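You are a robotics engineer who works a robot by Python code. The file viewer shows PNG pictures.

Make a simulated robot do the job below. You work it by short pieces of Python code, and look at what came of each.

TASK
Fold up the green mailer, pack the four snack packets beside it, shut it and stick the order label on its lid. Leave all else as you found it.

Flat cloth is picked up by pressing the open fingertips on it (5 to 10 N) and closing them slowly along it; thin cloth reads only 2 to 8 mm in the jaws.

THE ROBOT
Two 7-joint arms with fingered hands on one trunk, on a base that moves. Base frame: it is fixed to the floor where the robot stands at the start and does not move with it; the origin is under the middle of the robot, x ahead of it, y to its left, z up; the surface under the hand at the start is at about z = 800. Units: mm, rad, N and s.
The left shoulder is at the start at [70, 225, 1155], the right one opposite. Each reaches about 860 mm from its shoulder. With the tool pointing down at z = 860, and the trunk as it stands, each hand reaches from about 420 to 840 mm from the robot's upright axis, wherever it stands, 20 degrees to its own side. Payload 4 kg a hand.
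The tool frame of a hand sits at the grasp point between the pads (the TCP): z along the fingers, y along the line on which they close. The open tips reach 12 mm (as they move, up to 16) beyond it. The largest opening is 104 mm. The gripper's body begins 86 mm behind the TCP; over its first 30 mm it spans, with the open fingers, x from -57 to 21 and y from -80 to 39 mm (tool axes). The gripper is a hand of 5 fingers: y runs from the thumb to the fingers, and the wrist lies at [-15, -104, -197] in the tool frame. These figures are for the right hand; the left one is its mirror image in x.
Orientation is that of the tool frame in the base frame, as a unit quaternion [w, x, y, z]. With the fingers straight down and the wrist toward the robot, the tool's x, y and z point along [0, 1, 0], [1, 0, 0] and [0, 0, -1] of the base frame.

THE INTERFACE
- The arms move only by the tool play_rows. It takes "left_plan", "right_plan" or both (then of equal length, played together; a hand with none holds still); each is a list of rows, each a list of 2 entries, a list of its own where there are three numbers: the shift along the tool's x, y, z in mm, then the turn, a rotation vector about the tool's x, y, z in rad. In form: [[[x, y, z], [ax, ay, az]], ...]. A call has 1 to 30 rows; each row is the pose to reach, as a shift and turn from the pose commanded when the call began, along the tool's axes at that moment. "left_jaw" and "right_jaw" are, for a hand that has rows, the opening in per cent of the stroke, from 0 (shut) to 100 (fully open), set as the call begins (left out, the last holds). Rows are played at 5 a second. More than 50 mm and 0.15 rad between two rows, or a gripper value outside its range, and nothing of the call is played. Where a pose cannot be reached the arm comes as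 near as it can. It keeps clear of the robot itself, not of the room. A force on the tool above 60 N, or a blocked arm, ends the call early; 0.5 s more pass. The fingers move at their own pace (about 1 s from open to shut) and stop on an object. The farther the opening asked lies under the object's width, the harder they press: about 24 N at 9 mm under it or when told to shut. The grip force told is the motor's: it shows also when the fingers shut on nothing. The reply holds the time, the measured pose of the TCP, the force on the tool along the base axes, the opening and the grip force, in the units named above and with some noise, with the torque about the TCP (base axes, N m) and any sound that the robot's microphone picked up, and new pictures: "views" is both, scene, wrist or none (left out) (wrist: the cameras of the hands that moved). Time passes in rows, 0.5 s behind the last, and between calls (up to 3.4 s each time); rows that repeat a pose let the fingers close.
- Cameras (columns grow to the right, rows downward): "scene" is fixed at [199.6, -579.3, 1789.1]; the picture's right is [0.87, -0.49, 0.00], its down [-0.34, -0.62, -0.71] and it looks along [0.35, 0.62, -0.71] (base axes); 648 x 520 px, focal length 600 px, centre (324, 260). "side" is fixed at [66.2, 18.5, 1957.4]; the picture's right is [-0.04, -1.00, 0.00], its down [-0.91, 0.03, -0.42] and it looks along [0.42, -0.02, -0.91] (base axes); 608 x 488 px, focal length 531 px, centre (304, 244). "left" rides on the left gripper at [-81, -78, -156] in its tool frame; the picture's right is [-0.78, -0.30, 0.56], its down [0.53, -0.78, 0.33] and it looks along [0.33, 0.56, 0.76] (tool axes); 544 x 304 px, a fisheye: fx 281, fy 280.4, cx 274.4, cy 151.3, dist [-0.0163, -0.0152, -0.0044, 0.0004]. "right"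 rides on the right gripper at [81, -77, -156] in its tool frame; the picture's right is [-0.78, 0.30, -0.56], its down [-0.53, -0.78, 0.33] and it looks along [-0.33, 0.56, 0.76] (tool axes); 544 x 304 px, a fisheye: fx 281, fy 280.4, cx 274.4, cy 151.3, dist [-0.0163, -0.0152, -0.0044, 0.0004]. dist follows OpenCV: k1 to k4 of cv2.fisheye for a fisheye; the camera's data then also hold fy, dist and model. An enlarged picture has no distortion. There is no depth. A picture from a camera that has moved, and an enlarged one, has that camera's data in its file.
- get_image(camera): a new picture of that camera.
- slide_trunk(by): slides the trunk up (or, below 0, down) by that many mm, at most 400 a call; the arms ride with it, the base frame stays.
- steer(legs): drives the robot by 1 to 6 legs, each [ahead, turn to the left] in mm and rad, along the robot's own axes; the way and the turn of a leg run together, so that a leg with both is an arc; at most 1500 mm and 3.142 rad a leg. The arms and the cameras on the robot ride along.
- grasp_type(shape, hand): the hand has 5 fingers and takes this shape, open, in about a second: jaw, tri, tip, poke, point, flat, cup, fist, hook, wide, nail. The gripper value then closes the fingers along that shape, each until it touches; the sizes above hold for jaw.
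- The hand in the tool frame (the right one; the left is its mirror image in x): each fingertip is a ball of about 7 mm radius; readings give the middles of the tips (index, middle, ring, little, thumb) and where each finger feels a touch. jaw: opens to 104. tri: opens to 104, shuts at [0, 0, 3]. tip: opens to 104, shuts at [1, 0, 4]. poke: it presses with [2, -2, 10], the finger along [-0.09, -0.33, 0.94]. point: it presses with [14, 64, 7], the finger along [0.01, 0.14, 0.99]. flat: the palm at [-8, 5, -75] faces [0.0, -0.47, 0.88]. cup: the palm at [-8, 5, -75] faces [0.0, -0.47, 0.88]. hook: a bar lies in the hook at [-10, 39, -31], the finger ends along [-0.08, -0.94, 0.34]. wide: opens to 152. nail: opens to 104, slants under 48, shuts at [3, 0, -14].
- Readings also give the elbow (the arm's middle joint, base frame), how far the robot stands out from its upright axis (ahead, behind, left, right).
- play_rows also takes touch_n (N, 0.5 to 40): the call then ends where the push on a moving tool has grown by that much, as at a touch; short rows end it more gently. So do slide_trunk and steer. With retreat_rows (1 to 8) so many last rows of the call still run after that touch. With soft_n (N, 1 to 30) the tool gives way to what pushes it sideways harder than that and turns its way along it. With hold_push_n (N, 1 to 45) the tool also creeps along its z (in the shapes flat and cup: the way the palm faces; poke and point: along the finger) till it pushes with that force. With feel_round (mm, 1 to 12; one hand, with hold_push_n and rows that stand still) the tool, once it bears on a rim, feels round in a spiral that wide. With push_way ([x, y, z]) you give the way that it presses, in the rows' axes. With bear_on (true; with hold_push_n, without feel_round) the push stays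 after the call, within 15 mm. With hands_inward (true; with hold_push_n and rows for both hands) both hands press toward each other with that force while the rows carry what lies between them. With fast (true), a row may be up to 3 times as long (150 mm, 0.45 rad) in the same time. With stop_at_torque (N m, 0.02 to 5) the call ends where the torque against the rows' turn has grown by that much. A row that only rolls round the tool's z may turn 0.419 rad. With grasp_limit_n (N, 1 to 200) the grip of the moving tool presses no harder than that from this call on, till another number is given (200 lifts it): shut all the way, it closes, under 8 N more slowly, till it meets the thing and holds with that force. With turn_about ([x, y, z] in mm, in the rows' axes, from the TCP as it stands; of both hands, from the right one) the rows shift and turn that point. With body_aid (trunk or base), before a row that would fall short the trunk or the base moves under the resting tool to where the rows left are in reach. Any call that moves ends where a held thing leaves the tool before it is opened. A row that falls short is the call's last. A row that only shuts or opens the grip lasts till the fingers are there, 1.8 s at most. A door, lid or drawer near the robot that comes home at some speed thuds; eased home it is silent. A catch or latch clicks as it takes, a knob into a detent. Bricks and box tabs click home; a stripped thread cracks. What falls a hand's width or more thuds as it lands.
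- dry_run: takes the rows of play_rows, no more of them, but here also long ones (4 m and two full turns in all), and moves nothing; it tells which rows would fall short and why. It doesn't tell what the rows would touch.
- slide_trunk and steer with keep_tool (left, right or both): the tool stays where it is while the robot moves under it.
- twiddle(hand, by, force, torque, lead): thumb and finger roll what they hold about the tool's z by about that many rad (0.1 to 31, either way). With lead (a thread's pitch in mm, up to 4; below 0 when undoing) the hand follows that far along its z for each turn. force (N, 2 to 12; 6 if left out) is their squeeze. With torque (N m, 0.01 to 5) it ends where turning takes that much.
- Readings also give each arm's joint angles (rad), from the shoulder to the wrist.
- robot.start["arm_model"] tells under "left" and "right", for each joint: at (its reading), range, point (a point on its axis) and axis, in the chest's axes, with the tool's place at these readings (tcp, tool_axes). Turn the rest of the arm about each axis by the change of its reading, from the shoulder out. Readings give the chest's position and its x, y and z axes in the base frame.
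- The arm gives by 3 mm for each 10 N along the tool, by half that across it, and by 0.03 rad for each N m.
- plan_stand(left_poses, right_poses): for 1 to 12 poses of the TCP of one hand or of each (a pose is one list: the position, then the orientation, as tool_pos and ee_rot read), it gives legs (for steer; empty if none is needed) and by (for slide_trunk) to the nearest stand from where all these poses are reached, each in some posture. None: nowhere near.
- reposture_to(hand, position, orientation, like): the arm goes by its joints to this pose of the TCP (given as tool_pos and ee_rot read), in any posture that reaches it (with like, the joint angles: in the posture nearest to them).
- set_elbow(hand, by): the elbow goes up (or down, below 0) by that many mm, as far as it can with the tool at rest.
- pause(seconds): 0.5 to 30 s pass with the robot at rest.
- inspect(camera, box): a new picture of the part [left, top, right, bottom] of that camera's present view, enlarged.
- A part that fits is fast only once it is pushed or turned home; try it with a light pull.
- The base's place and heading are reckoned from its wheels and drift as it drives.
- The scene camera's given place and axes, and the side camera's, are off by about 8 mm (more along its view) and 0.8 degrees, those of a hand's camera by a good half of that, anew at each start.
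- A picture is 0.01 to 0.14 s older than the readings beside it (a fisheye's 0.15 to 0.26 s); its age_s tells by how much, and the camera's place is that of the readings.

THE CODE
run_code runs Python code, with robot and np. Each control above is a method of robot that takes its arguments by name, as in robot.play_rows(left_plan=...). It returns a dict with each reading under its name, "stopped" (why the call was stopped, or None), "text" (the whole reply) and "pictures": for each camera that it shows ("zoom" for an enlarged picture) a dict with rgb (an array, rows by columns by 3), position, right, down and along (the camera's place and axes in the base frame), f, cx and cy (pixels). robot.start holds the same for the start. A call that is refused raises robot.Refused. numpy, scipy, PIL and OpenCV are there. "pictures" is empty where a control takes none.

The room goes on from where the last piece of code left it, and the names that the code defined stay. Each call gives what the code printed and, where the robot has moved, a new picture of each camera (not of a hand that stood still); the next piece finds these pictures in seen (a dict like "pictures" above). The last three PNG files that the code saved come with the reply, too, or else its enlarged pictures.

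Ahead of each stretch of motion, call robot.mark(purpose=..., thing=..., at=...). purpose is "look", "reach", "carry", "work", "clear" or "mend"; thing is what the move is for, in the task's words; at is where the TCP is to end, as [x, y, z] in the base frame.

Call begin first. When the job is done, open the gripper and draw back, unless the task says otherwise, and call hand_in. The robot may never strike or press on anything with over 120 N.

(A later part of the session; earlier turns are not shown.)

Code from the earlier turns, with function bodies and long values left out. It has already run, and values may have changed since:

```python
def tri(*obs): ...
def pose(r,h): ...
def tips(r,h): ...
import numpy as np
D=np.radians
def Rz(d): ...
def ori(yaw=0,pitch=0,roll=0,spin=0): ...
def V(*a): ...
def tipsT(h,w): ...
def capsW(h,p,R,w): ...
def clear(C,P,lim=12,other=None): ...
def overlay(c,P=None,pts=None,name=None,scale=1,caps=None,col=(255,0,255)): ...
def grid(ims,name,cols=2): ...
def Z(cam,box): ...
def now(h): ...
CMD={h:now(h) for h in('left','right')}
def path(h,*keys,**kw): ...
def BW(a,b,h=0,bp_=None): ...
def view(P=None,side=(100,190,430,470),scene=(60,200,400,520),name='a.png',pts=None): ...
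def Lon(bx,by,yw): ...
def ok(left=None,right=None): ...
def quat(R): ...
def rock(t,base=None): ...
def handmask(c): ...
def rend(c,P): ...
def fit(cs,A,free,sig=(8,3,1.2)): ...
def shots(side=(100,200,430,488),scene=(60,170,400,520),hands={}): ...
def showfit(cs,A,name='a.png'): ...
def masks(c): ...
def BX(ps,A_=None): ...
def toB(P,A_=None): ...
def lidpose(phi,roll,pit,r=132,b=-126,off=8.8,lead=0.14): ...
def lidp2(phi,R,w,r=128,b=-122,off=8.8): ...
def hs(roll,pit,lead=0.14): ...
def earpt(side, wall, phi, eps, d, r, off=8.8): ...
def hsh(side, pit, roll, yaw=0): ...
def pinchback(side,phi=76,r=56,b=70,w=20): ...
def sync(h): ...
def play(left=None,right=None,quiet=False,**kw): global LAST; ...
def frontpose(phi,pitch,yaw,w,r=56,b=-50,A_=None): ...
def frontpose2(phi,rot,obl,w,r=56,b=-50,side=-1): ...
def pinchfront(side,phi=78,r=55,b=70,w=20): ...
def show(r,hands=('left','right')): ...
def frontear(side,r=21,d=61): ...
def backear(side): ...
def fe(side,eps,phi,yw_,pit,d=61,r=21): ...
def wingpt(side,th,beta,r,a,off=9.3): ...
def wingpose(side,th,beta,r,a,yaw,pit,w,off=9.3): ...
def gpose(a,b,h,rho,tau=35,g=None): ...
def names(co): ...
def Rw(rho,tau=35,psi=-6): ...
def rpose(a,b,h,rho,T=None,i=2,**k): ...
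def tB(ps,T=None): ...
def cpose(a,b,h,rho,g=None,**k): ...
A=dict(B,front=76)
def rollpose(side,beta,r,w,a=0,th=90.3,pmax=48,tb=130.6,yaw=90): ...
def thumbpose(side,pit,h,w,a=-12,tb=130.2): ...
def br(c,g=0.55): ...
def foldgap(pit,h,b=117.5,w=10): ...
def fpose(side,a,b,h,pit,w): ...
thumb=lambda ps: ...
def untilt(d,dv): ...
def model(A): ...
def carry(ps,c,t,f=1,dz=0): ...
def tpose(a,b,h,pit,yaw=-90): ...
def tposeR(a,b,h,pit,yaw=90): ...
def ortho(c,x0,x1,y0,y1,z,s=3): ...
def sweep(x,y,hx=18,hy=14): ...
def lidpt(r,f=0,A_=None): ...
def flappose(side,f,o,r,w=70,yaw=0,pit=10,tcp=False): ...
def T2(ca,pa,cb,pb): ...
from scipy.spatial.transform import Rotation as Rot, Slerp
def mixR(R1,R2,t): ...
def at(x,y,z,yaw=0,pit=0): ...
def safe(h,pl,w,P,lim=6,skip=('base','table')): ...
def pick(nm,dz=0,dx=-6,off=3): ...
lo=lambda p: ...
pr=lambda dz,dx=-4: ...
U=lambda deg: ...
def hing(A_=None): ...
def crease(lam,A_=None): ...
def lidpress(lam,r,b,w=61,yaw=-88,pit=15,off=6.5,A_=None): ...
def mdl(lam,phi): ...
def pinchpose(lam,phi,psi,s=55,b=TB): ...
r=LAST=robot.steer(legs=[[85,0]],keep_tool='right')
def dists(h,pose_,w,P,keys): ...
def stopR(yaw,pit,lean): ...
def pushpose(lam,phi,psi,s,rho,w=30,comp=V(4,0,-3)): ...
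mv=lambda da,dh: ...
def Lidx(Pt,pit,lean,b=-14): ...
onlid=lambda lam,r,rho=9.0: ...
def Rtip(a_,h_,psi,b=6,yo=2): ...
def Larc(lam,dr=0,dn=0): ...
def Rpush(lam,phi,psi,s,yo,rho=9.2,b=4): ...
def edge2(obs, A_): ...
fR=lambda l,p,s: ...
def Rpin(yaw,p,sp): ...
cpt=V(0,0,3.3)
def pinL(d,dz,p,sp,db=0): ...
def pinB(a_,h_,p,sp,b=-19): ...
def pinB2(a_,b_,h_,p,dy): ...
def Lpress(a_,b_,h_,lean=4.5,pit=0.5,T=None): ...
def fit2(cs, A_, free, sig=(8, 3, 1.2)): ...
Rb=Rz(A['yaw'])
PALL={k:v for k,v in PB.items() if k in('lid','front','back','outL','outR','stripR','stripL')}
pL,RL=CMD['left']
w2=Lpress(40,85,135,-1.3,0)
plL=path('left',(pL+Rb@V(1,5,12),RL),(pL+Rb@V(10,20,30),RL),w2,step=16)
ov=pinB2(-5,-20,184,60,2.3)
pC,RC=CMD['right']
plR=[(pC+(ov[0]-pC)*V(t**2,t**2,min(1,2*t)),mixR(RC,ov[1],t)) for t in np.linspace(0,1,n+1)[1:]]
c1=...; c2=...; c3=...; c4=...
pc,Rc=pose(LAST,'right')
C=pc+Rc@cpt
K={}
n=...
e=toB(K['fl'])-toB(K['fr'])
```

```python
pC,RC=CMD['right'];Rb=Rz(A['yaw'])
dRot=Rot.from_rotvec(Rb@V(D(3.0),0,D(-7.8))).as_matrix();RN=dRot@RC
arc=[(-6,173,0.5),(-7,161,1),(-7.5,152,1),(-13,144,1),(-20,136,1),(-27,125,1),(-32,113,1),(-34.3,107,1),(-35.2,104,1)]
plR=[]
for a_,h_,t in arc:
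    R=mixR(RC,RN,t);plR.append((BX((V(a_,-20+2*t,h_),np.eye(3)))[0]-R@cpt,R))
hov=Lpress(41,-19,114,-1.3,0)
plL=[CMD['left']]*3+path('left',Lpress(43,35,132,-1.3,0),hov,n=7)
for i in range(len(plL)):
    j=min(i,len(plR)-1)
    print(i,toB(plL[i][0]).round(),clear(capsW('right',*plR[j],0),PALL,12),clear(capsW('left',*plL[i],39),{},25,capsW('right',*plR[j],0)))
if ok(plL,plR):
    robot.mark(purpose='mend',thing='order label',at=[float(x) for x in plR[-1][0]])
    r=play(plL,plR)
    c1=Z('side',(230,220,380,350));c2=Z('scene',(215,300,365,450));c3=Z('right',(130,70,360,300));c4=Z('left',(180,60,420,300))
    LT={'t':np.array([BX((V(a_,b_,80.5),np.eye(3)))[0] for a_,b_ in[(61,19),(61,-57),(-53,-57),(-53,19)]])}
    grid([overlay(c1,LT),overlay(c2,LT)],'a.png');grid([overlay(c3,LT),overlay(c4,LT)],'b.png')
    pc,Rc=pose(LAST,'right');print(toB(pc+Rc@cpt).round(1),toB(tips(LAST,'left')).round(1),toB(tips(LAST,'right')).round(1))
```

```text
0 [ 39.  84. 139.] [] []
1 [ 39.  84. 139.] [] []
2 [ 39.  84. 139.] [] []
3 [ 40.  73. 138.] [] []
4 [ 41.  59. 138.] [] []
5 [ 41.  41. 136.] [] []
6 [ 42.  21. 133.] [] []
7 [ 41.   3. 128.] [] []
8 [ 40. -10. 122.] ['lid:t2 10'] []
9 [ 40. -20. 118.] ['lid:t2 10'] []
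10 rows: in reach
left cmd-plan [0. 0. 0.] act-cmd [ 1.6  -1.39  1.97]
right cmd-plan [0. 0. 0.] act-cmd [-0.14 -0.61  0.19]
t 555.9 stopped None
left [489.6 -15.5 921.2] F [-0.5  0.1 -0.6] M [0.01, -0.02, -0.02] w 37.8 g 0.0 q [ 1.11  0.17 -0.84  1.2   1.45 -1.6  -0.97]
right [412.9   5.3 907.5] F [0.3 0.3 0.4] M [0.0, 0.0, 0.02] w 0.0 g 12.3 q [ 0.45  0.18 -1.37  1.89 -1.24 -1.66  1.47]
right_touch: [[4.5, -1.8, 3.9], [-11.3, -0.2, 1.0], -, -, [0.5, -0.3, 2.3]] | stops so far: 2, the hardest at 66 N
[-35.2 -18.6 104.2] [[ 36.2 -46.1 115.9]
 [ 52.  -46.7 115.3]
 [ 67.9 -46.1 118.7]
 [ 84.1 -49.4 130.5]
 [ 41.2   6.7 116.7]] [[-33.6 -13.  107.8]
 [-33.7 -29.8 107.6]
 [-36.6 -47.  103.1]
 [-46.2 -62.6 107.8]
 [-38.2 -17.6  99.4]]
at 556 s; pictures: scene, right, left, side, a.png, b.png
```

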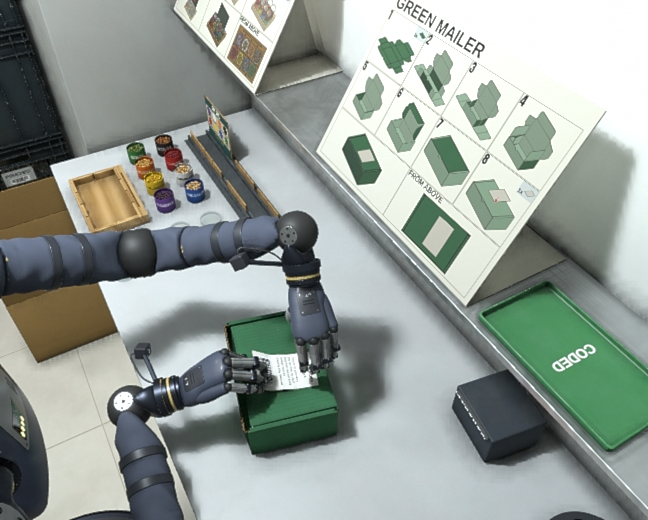

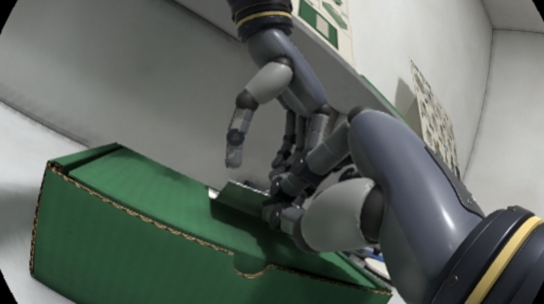

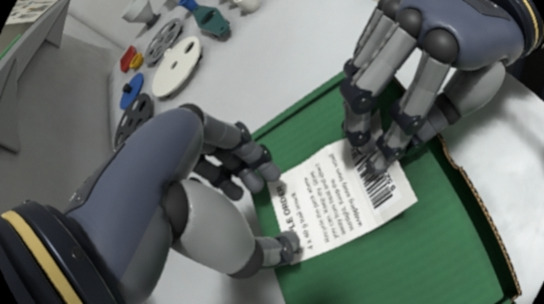

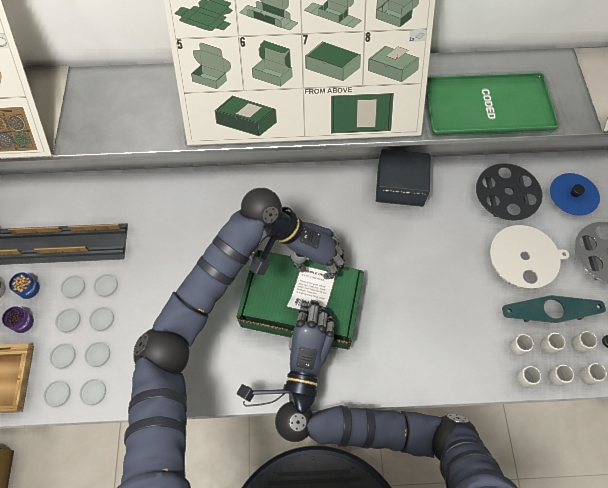

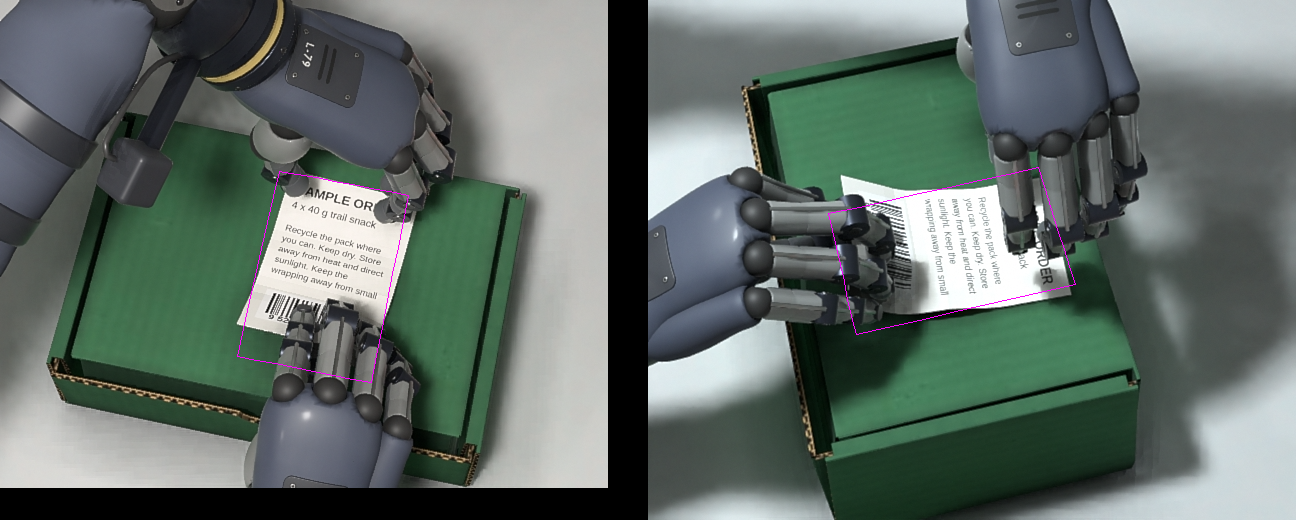

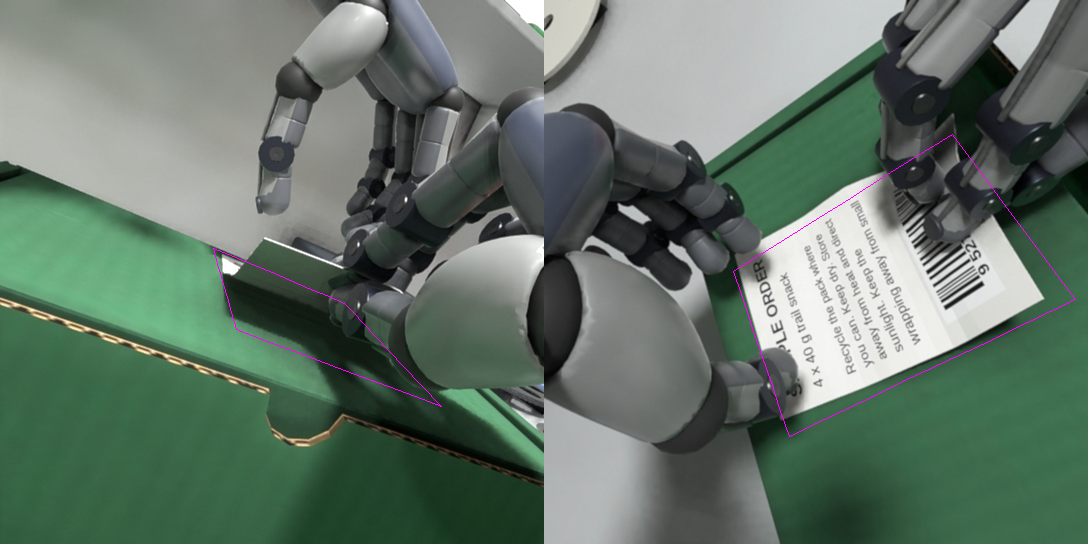

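```python
plL=[Lpress(37,-23,h_,-1.3,0) for h_ in (104,95,90,88)]
robot.mark(purpose='work',thing='order label',at=[float(x) for x in plL[-1][0]])
r=play(plL,None)
r=play([CMD['left']]*4,None,hold_push_n=9,bear_on=True)
print(toB(tips(LAST,'left')).round(1))
robot.mark(purpose='clear',thing='order label',at=[float(x) for x in CMD['right'][0]])
pC,RC=CMD['right']
r=play(None,[(pC+V(0,0,2),RC),(pC+V(0,0,4),RC),(pC+V(0,0,4),RC)],right_jaw=16)
print(LAST['right_fingertips'],LAST['right_touch'],toB(tips(LAST,'right')).round(1))
c1=Z('side',(230,220,380,350));c2=Z('scene',(215,300,365,450));c3=Z('right',(170,130,340,300));c4=Z('left',(180,60,420,300))
grid([overlay(c1,LT),overlay(c2,LT)],'a.png');grid([overlay(c3),overlay(c4)],'b.png')
```

```text
left cmd-plan [0. 0. 0.] act-cmd [ 0.04  0.23 -1.43]
t 557.2 stopped None
left [483.2 -16.8 891.8] F [ 0.4 -0.3  1.5] M [-0.01, -0.03, -0.01] w 37.8 g 0.1 q [ 1.06  0.18 -0.85  1.22  1.42 -1.56 -0.99]
right [412.9   5.3 907.7] F [-1.   0.2 -0.2] M [-0.01, 0.01, -0.03] w 0.0 g 11.9 q [ 0.45  0.18 -1.37  1.89 -1.24 -1.67  1.47]
left_touch: [-, [14.8, 24.6, 11.9], -, -, -] | right_touch: [[5.6, -1.2, 4.7], [-11.9, -0.5, 2.2], -, -, [0.0, -0.3, 2.3]] | stops so far: 2, the hardest at 66 N
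left cmd-plan [ 0.09  0.33 -5.33] act-cmd [0.65 0.   6.  ]
t 558.5 stopped None
left [483.9 -16.7 893.9] F [ 0.1  0.4 11.1] M [0.2, -0.03, -0.02] w 35.4 g 0.0 q [ 1.06  0.18 -0.85  1.22  1.42 -1.56 -1.  ]
right [412.6   5.3 907.8] F [ 1.  -0.2 -0.5] M [0.01, 0.01, 0.01] w 0.0 g 11.4 q [ 0.45  0.18 -1.37  1.89 -1.24 -1.66  1.47]
left_mean force: [-0.25, 0.62, 7.53] | left_still pressing with: 9 | left_touch: [-, [15.5, 23.3, 11.7], -, -, [-4.4, -31.5, 12.9]] | right_mean force: [0.8, 0.0, -0.31] | right_touch: [[6.4, -1.0, 4.4], [-10.9, -0.2, 2.5], -, -, [-0.1, -0.8, 1.9]] | stops so far: 2, the hardest at 66 N
[[ 31.  -48.6  88.6]
 [ 47.4 -48.1  88.6]
 [ 62.6 -48.7  91.8]
 [ 78.7 -51.9 103.8]
 [ 36.2   3.7  88. ]]
right cmd-plan [0. 0. 0.] act-cmd [ 0.95  0.1  -0.25]
t 559.6 stopped None
left [484.1 -17.  893.4] F [-1.8  0.6  7.9] M [-0.05, 0.01, -0.02] w 38.1 g 0.0 q [ 1.06  0.18 -0.85  1.22  1.42 -1.56 -1.  ]
right [414.    5.8 911.1] F [ 2.8 -1.2 -1.7] M [-0.04, -0.03, -0.02] w 15.7 g 0.1 q [ 0.45  0.18 -1.37  1.9  -1.23 -1.66  1.46]
left_still pressing with: 9 | left_touch: [[-10.6, 26.8, 11.5], [14.8, 22.8, 11.0], -, -, [-4.6, -29.9, 12.0]] | right_touch: [-, -, -, -, [-0.5, -11.2, 1.1]] | stops so far: 2, the hardest at 66 N
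[[5.6, 13.3, 4.9], [-10.4, 14.7, 2.5], [-28.5, 14.7, 0.3], [-43.1, 16.0, -12.6], [-0.4, -18.3, 3.4]] [None, None, None, None, [-0.5, -11.2, 1.1]] [[-26.4 -13.5 119.2]
 [-27.4 -29.7 119.6]
 [-28.9 -47.8 118.4]
 [-39.2 -63.5 124. ]
 [-43.2 -16.5  91.9]]
at 560 s; pictures: scene, right, left, side, a.png, b.png
```

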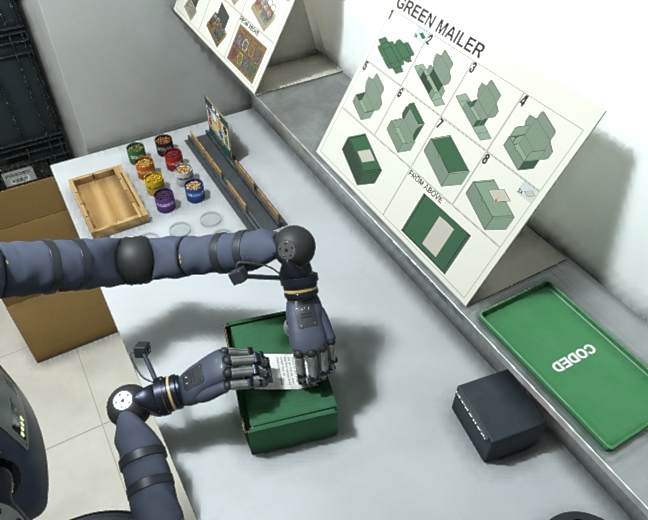

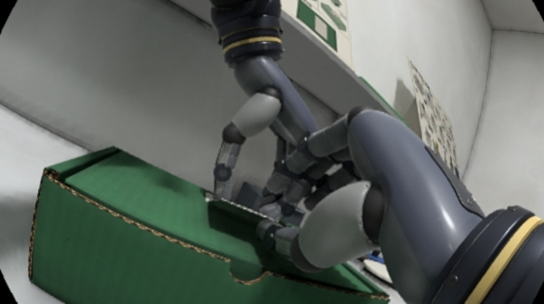

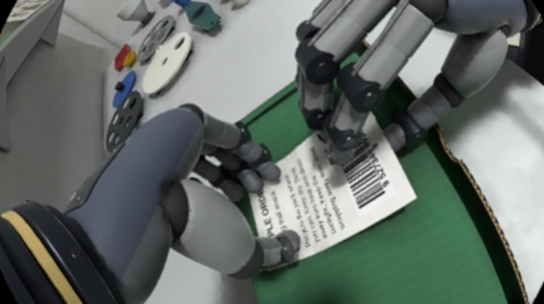

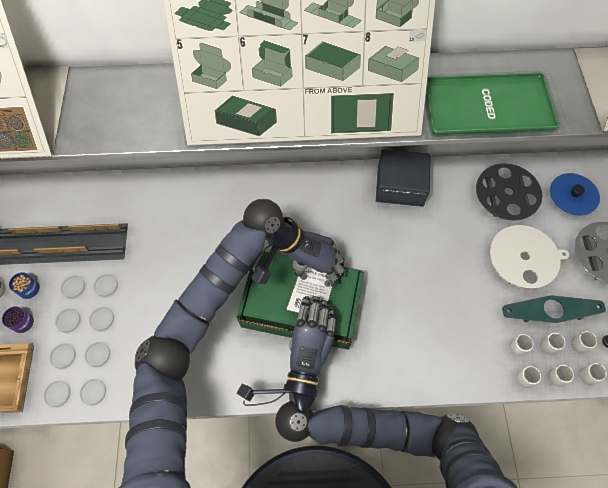

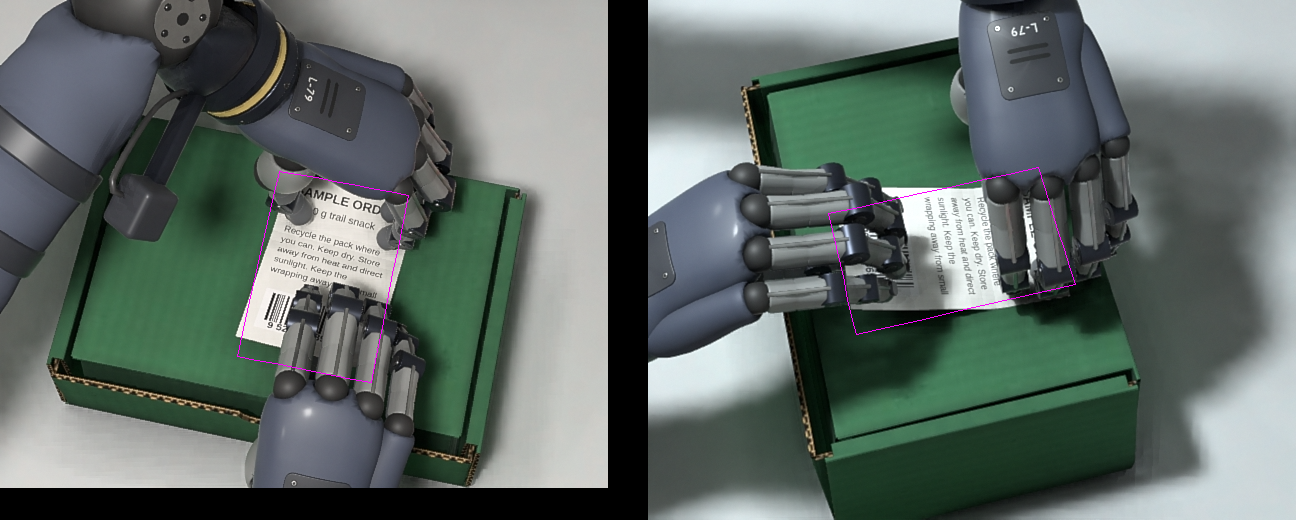

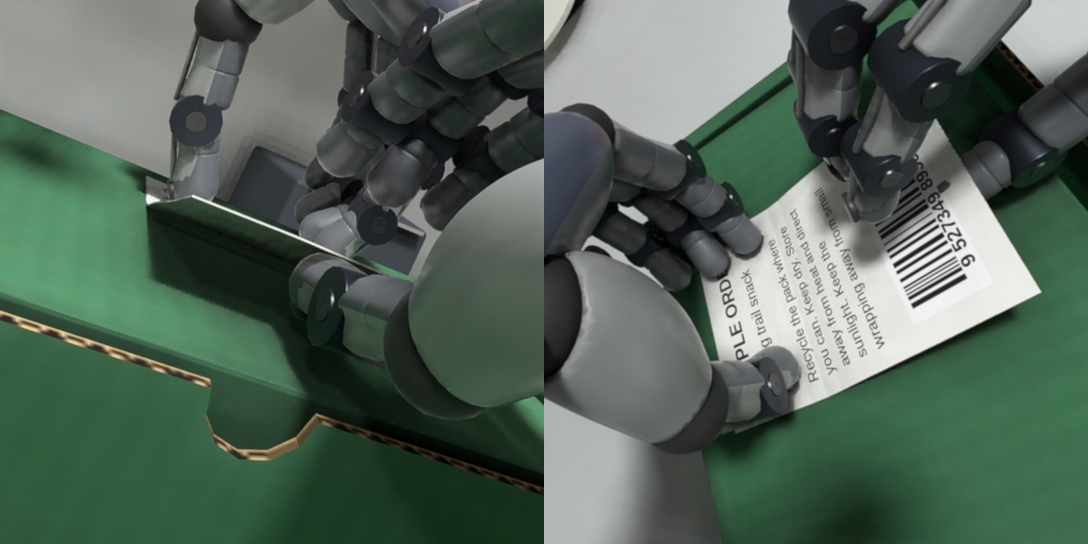

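```python
robot.mark(purpose='work',thing='order label',at=[float(x) for x in CMD['left'][0]])
r=play([CMD['left']]*2,None,hold_push_n=14,bear_on=True)
pC,RC=CMD['right'];tb=V(-0.5,-10,1.5);B0=pC+RC@tb
plR=[]
for i,(dp,da) in enumerate([(5,1),(10,2),(15,3.5),(18,5.5),(18,8),(18,11),(18,14),(18,18)]):
    R=Rot.from_rotvec(Rb@V(0,D(dp),0)).as_matrix()@RC
    plR.append((B0+Rb@V(-da,0,0.15*da)-R@tb,R))
print((plR[-1][1][:,2]@Rb).round(2))
Lc=capsW('left',*pose(LAST,'left'),38)
for p,R in plR: print(toB(p).round(),clear(capsW('right',p,R,16),PALL,8),clear(capsW('right',p,R,16),{},22,Lc))
if ok(None,plR):
    robot.mark(purpose='clear',thing='order label',at=[float(x) for x in plR[-1][0]])
    r=play(None,plR,touch_n=5)
    print(LAST['right_fingertips'],LAST['right_touch'],toB(tips(LAST,'right')).round(1))
    c1=Z('side',(230,220,380,350));c2=Z('scene',(215,300,365,450));c3=Z('right',(170,130,340,300));c4=Z('left',(180,60,420,300))
    grid([overlay(c1,LT),overlay(c2,LT)],'a.png');grid([overlay(c3),overlay(c4)],'b.png')
```

```text
left cmd-plan [-0.2   0.05 -2.9 ] act-cmd [ 0.45 -0.25  8.4 ]
t 560.9 stopped None
left [483.5 -16.9 893.4] F [-0.6  2.4 13.2] M [-0.06, -0.06, 0.03] w 37.1 g 0.1 q [ 1.05  0.18 -0.85  1.22  1.42 -1.56 -1.  ]
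right [411.    5.2 912.7] F [0.4 0.2 0. ] M [-0.01, 0.01, 0.02] w 17.2 g 0.1 q [ 0.45  0.18 -1.37  1.9  -1.24 -1.67  1.46]
left_mean force: [-0.6, 2.05, 11.79] | left_still pressing with: 14 | left_touch: [[-10.2, 26.9, 12.0], [14.4, 23.2, 11.3], -, -, [-4.2, -30.7, 11.9]] | right_mean force: [1.15, -0.79, -0.34] | right_touch: [-, -, -, -, [1.6, -9.1, 2.2]] | stops so far: 2, the hardest at 66 N
[ 0.68  0.08 -0.73]
[-38. -18. 110.] [] []
[-38. -18. 109.] [] []
[-39. -18. 109.] [] []
[-41. -18. 109.] [] []
[-43. -18. 109.] [] []
[-46. -18. 110.] [] []
[-49. -18. 110.] [] []
[-53. -18. 111.] [] []
8 rows: in reach
right cmd-plan [0. 0. 0.] act-cmd [ 0.42 -1.21 -0.77]
t 563.6 stopped None
left [483.8 -16.5 893.6] F [ 0.3  0.6 14.6] M [0.06, -0.08, 0.04] w 37.0 g 0.0 q [ 1.06  0.18 -0.85  1.22  1.42 -1.56 -0.99]
right [398.7   8.3 911.8] F [ 0.9  0.3 -0.5] M [0.03, 0.01, -0.02] w 16.7 g 0.0 q [ 0.43  0.1  -1.24  2.05 -0.96 -1.75  1.24]
left_still pressing with: 14 | left_touch: [-, [13.8, 24.7, 12.0], -, -, [-4.6, -29.8, 12.3]] | stops so far: 2, the hardest at 66 N
Traceback (most recent call last):
  File "code290", line 14, in <module>
    print(LAST['right_fingertips'],LAST['right_touch'],toB(tips(LAST,'right')).round(1))
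                                   ~~~~^^^^^^^^^^^^^^^
KeyError: 'right_touch'
at 564 s; pictures: scene, right, side
```

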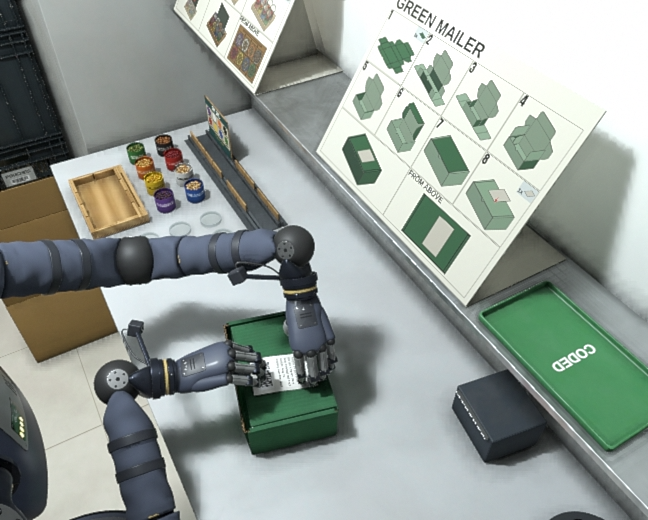

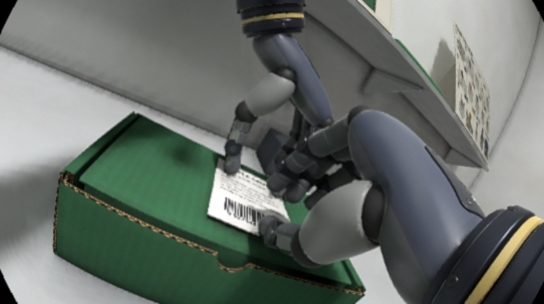

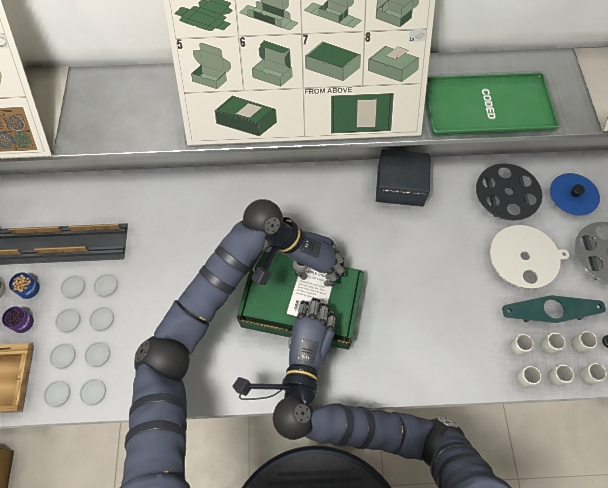

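```python
print(toB(tips(LAST,'right')).round(1),toB(tips(LAST,'left')).round(1))
c1=Z('side',(230,220,380,350));c2=Z('scene',(215,300,365,450));c3=Z('right',(170,130,340,300));c4=Z('left',(180,60,440,304))
grid([overlay(c1,LT),overlay(c2,LT)],'a.png');grid([overlay(c3),overlay(c4)],'b.png')
```

```text
[[-38.4 -14.6 118.9]
 [-40.2 -30.9 116.9]
 [-41.6 -48.5 116.7]
 [-47.2 -64.8 125.6]
 [-62.  -17.5  96.6]] [[ 30.4 -47.8  88.3]
 [ 47.1 -49.6  88. ]
 [ 62.6 -48.4  91.6]
 [ 78.6 -51.6 103.6]
 [ 35.9   3.1  89.1]]
at 564 s; pictures: a.png, b.png
```

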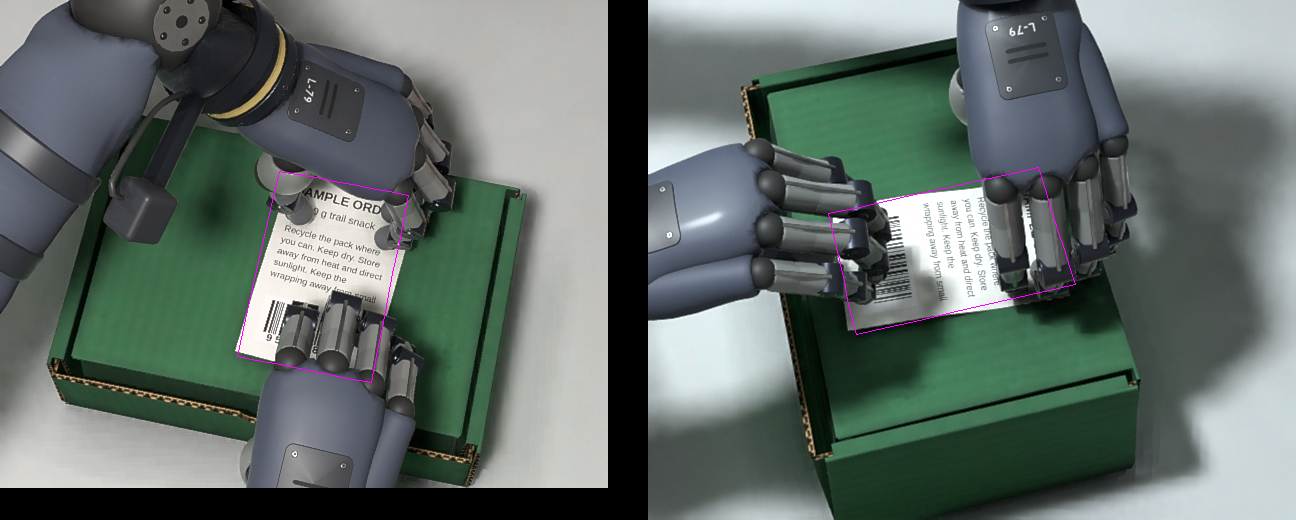

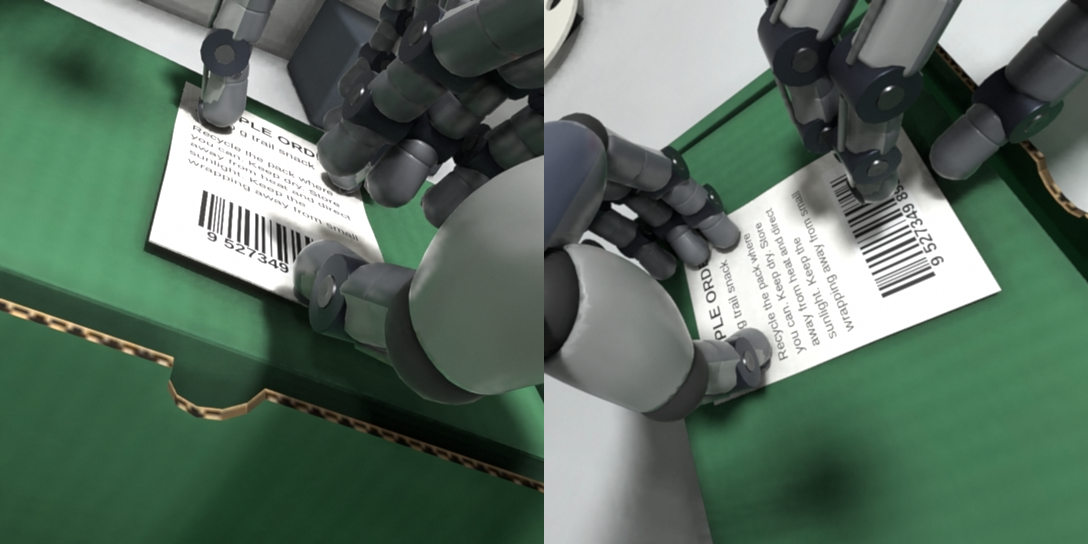

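```python
pC,RC=CMD['right'];TR=np.array(LAST['right_fingertips']);print(TR)
Rs=Rb@ori(5,47)
def Rstop(a_,h_,b_=-34,R=Rs): return (BX((V(a_,b_,h_),np.eye(3)))[0]-R@TR[1],R)
print(toB(TR@Rs.T+Rstop(-85,64)[0]).round(1))
pl1=path('right',Rstop(-72,117,-31,mixR(RC,Rs,0.4)),Rstop(-100,103,-32,mixR(RC,Rs,0.8)),Rstop(-103,78,-34),Rstop(-96,65,-34),step=20)
for p,R in pl1: print(toB(p+R@TR[1]).round(),clear(capsW('right',p,R,17),PALL,9))
pl2=[Rstop(a_,64) for a_ in (-92,-89,-86.5,-84.5)]
if ok(None,pl1+pl2) and safe('right',pl1,17,PALL,lim=3):
    robot.mark(purpose='mend',thing='front wall of the green mailer',at=[float(x) for x in pl2[-1][0]])
    r=play(None,pl1)
    r=play(None,pl2,touch_n=9)
    print(toB(tips(LAST,'right')).round(1),toB(tips(LAST,'left')).round(1))
    c1=Z('side',(230,220,380,350));c2=Z('scene',(205,300,365,460));c3=Z('right',(20,60,300,300));c4=Z('left',(180,20,520,304))
    grid([overlay(c1,LT),overlay(c2,LT)],'a.png');grid([overlay(c3),overlay(c4)],'b.png')
```

```text
[[  6.   15.9   3.6]
 [-10.4  14.7   2.5]
 [-27.9  15.2   0.2]
 [-43.1  18.6 -11.4]
 [  0.1 -16.2   3.6]]
[[ -84.8  -17.5   64.1]
 [ -85.   -34.    64. ]
 [ -84.8  -51.6   65.9]
 [ -89.6  -67.2   76.3]
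 [-106.1  -25.3   40.7]]
[-53. -30. 118.] []
[-70. -31. 117.] []
[-93. -32. 110.] []
[-102.  -33.   93.] []
[-103.  -34.   76.] []
[-96. -34.  65.] ['front:m3 4']
10 rows: in reach
right cmd-plan [0. 0. 0.] act-cmd [-0.82  1.78  0.95]
t 565.3 stopped None
left [483.6 -17.  893.7] F [ 0.5  1.6 12.1] M [0.0, -0.08, 0.05] w 37.3 g 0.1 q [ 1.06  0.18 -0.85  1.22  1.42 -1.56 -0.99]
right [342.1  18.4 858.6] F [-0.3 -0.3  0.5] M [-0.02, 0.01, 0.01] w 16.7 g 0.2 q [ 0.29  0.17 -1.4   2.01 -1.17 -1.68  1.27]
left_still pressing with: 14 | left_touch: [-, [13.8, 23.9, 12.8], -, -, [-3.8, -29.0, 11.8]] | stops so far: 2, the hardest at 66 N
right cmd-plan [0. 0. 0.] act-cmd [-1.58  1.53  2.65]
t 566.6 stopped None
left [482.6 -17.6 892.1] F [ 1.1  0.6 13.9] M [-0.19, -0.12, 0.04] w 38.3 g 0.0 q [ 1.05  0.18 -0.85  1.22  1.42 -1.55 -1.  ]
right [352.5  15.4 859.3] F [-5.9  0.7  3.5] M [-0.04, -0.19, -0.09] w 15.9 g 0.0 q [ 0.3   0.18 -1.38  2.   -1.15 -1.66  1.28]
left_still pressing with: 14 | left_touch: [-, [13.0, 23.6, 11.9], -, -, [-3.3, -30.7, 11.8]] | right_touch: [-, [-12.3, 28.6, 2.0], -, -, -] | stops so far: 2, the hardest at 66 N
[[ -86.3  -16.4   66.8]
 [ -86.2  -33.9   64.7]
 [ -86.3  -50.4   68.6]
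 [ -91.1  -66.1   79. ]
 [-107.4  -24.2   43.3]] [[ 28.7 -50.8  86.4]
 [ 45.9 -49.8  86.3]
 [ 61.7 -49.8  90.3]
 [ 77.7 -52.9 102.4]
 [ 34.8   3.6  86.9]]
at 567 s; pictures: scene, right, side, a.png, b.png
```

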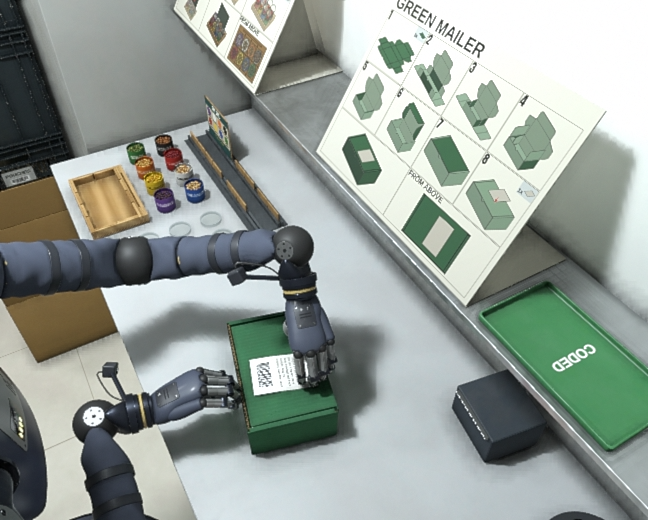

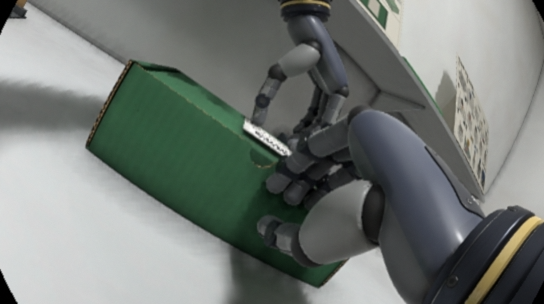

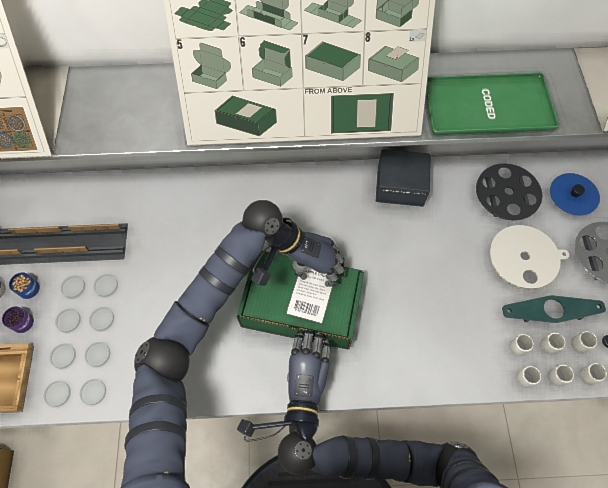

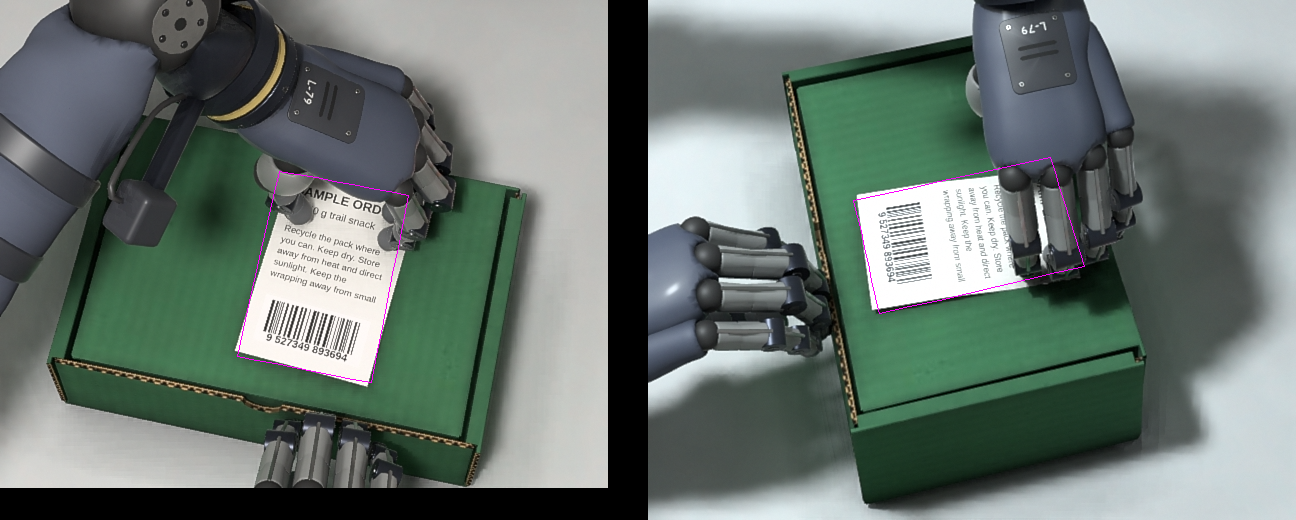

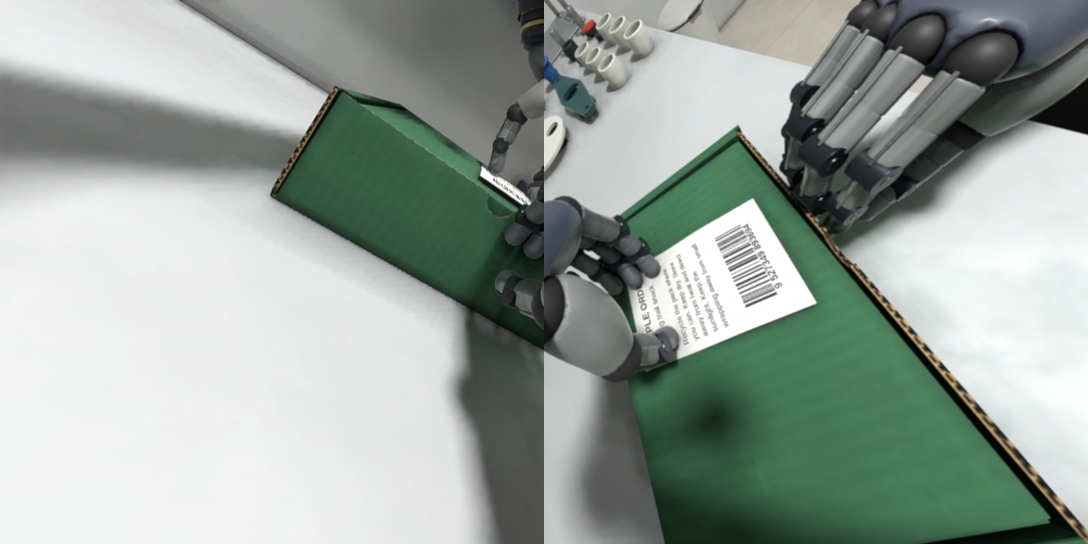

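```python
sync('left');pL,RL=CMD['left'];print(toB(pL))
n=9
plL=[(pL+Rb@V(-84*t,5*t,1.5*min(1,3*t)-1.5*t),RL) for t in np.linspace(0,1,n+1)[1:]]
print(clear(capsW('left',*plL[-1],38),{},20,capsW('right',*pose(LAST,'right'),16)))
if ok(plL,None):
    robot.mark(purpose='work',thing='order label',at=[float(x) for x in plL[-1][0]+V(0,0,6)])
    r=play(plL,None,hold_push_n=10)
    print(toB(tips(LAST,'right')).round(1),toB(tips(LAST,'left')).round(1))
    c1=Z('side',(230,220,380,350));c2=Z('scene',(205,300,365,460));c3=Z('right',(20,60,300,300));c4=Z('left',(150,20,490,304))
    grid([overlay(c1,LT),overlay(c2,LT)],'a.png');grid([overlay(c3),overlay(c4)],'b.png')
```

```text
[ 35.25 -23.37  82.3 ]
['HAND i3-r3 18']
9 rows: in reach
left cmd-plan [ 0.06 -0.08  2.  ] act-cmd [1.5 0.7 4.5]
t 568.9 stopped None
left [404.2   9.  890.5] F [ 1.4 -0.4  8.6] M [-0.09, -0.04, 0.03] w 37.4 g 0.0 q [ 0.9   0.35 -0.83  1.65  1.42 -1.57 -0.79]
right [352.5  15.9 859.9] F [-6.2  1.2  1. ] M [-0.06, -0.12, -0.09] w 16.7 g 0.1 q [ 0.3   0.18 -1.38  2.   -1.15 -1.66  1.28]
left_touch: [[-8.3, 27.3, 11.9], [13.4, 22.8, 10.5], -, -, [-4.6, -31.1, 11.5]] | right_touch: [-, [-12.8, 30.0, 1.7], -, -, -] | stops so far: 2, the hardest at 66 N
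[[ -86.4  -15.9   67.5]
 [ -84.8  -33.5   66.2]
 [ -86.4  -50.    69.2]
 [ -91.3  -65.7   79.6]
 [-107.5  -23.7   43.8]] [[-53.8 -43.7  84.7]
 [-36.6 -42.7  84.6]
 [-20.8 -42.7  88.5]
 [ -4.8 -45.9 100.6]
 [-48.4   8.3  85.5]]
at 571 s; pictures: scene, left, side, a.png, b.png
```

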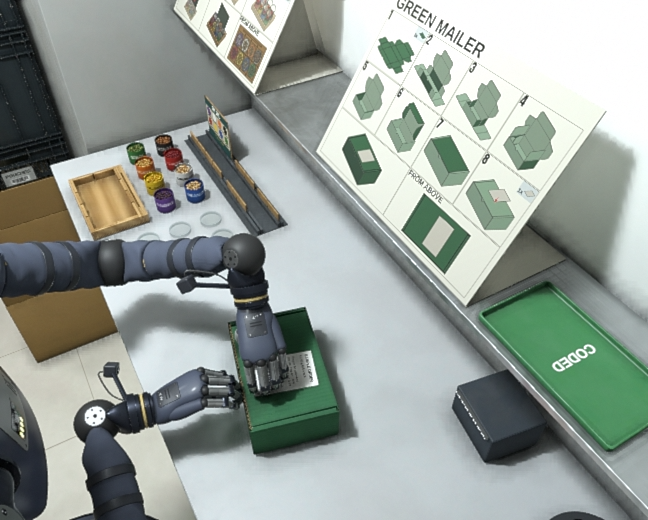

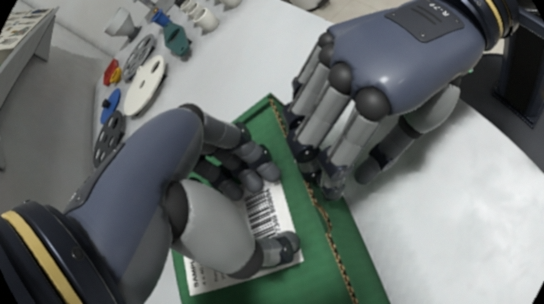

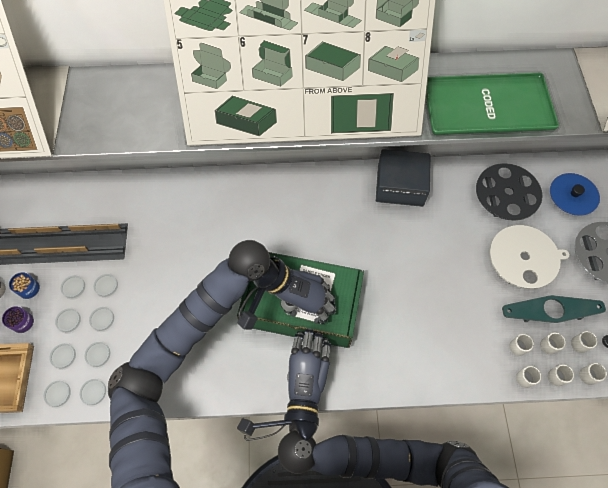

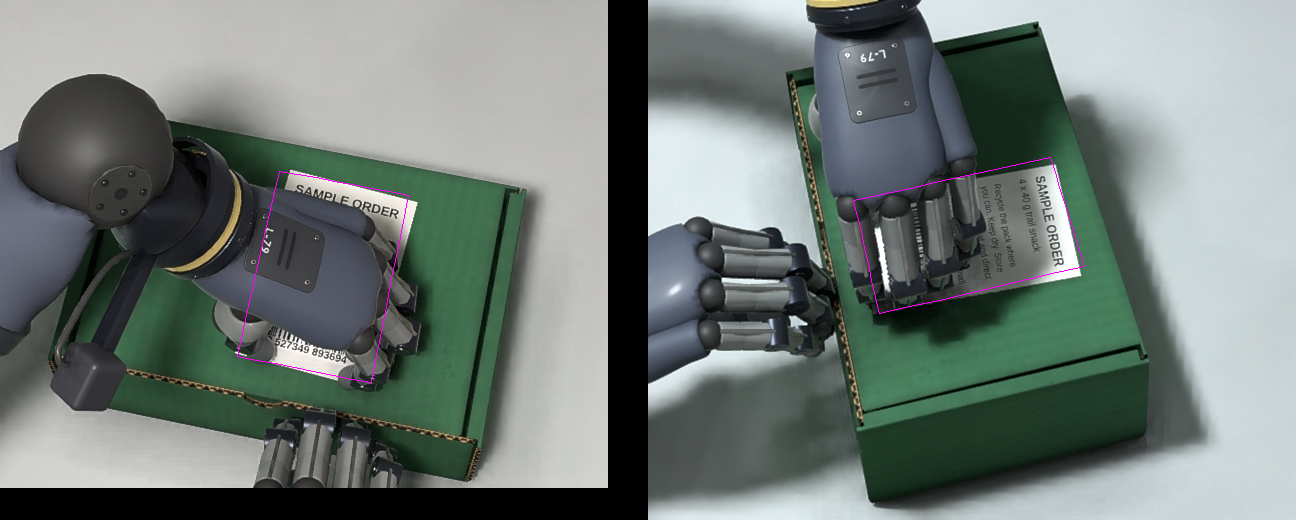

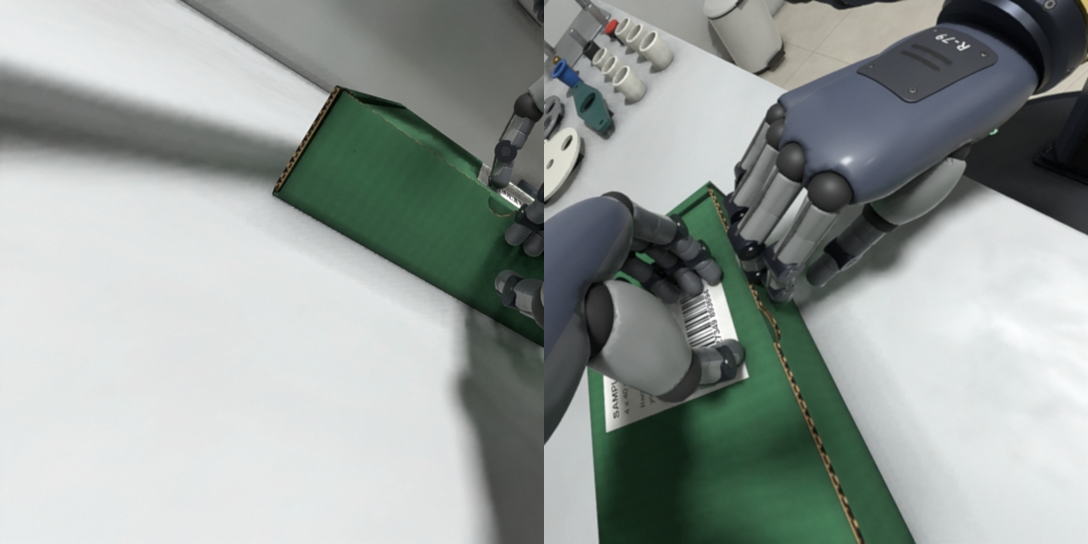

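```python
T6=tipsT('left',6);print(T6.round(1))
pL,RL=CMD['left']
Lp=lambda a_,b_,h_:Lpress(a_,b_,h_,-1.3,0,T=T6)
plL=path('left',(pL+Rb@V(3,0,14),RL),Lp(0,-12,106),Lp(44,-4,102),Lp(52,-3,88),step=24)
Rc_=capsW('right',*pose(LAST,'right'),16)
for p,R in plL: print(toB(p).round(),clear(capsW('left',p,R,20),{},15,Rc_))
if ok(plL,None):
    robot.mark(purpose='reach',thing='order label',at=[float(x) for x in plL[-1][0]])
    r=play(plL,None,left_jaw=6)
    print(toB(tips(LAST,'left')).round(1))
    st=[(52,-3,85.5),(52,-3,84.5),(52,-12,84),(50,-21,84),(43,-24,84)]+[(43-90*t,-24+6*t,84-2.5*t) for t in np.linspace(0,1,10)[1:]]
    plL=[Lp(*s) for s in st]
    if not r['stopped'] and ok(plL,None):
        robot.mark(purpose='work',thing='order label',at=[float(x) for x in plL[-1][0]+V(0,0,4)])
        r=play(plL,None,hold_push_n=9)
    print(toB(tips(LAST,'right')).round(1),toB(tips(LAST,'left')).round(1))
    c1=Z('side',(230,220,380,350));c2=Z('scene',(205,300,365,460));c3=Z('right',(20,60,300,300));c4=Z('left',(150,20,490,304))
    grid([overlay(c1,LT),overlay(c2,LT)],'a.png');grid([overlay(c3),overlay(c4)],'b.png')
```

```text
[[ -6.   10.    3.9]
 [ 11.   10.    4. ]
 [ 27.1  11.    0. ]
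 [ 42.1  12.7 -12.4]
 [ -0.  -10.5   2.9]]
[-46. -18.  98.] ['HAND i3-m2 23']
[-30. -17. 106.] []
[ -1. -12. 109.] []
[ 27.  -7. 108.] []
[ 44.  -4. 105.] []
[51. -3. 91.] []
6 rows: in reach
left cmd-plan [0. 0. 0.] act-cmd [-0.55 -0.52  0.02]
t 573.5 stopped None
left [502.4  -1.3 893.2] F [-1.  -0.5  2.3] M [-0.05, -0.02, 0.0] w 7.1 g 0.1 q [ 1.08  0.18 -0.83  1.12  1.43 -1.58 -1.07]
right [355.7  14.9 857.2] F [ 0.  -0.5 -0.3] M [0.01, 0.03, 0.01] w 16.6 g 0.1 q [ 0.3   0.18 -1.37  2.   -1.14 -1.65  1.28]
left_touch: [[-2.5, 6.3, 9.7], [14.8, 5.4, 9.6], -, -, -] | stops so far: 2, the hardest at 66 N
[[ 43.6 -10.9  88.9]
 [ 61.5 -12.6  88.1]
 [ 77.2 -14.8  90.9]
 [ 94.1 -17.1 102. ]
 [ 50.1   0.8  90.5]]
14 rows: in reach
left cmd-plan [-0.64  0.33  0.32] act-cmd [ 1.8 -0.1  3.9]
t 577.0 stopped None
left [404.4   8.6 890.9] F [ 5.  -1.   9.6] M [0.06, -0.09, -0.07] w 4.3 g 0.0 q [ 0.9   0.35 -0.82  1.65  1.41 -1.58 -0.79]
right [355.4  15.  857.5] F [-0.5  0.3  1.4] M [-0.04, -0.02, -0.01] w 15.6 g 0.1 q [ 0.3   0.18 -1.38  2.   -1.14 -1.65  1.28]
left_touch: [-, [12.8, 8.8, 12.3], -, -, [-0.2, -13.8, 11.8]] | right_touch: [-, [-12.0, 32.1, 1.9], -, -, -] | stops so far: 2, the hardest at 66 N
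[[ -83.3  -16.1   65. ]
 [ -81.7  -33.6   63.7]
 [ -83.3  -50.1   66.9]
 [ -88.1  -65.8   77.3]
 [-104.6  -23.9   41.5]] [[-52.8 -28.5  85.9]
 [-35.7 -28.9  85.3]
 [-20.3 -28.6  88.9]
 [ -3.5 -30.7 100.3]
 [-43.5  -5.9  86.8]]
at 578 s; pictures: scene, left, side, a.png, b.png
```

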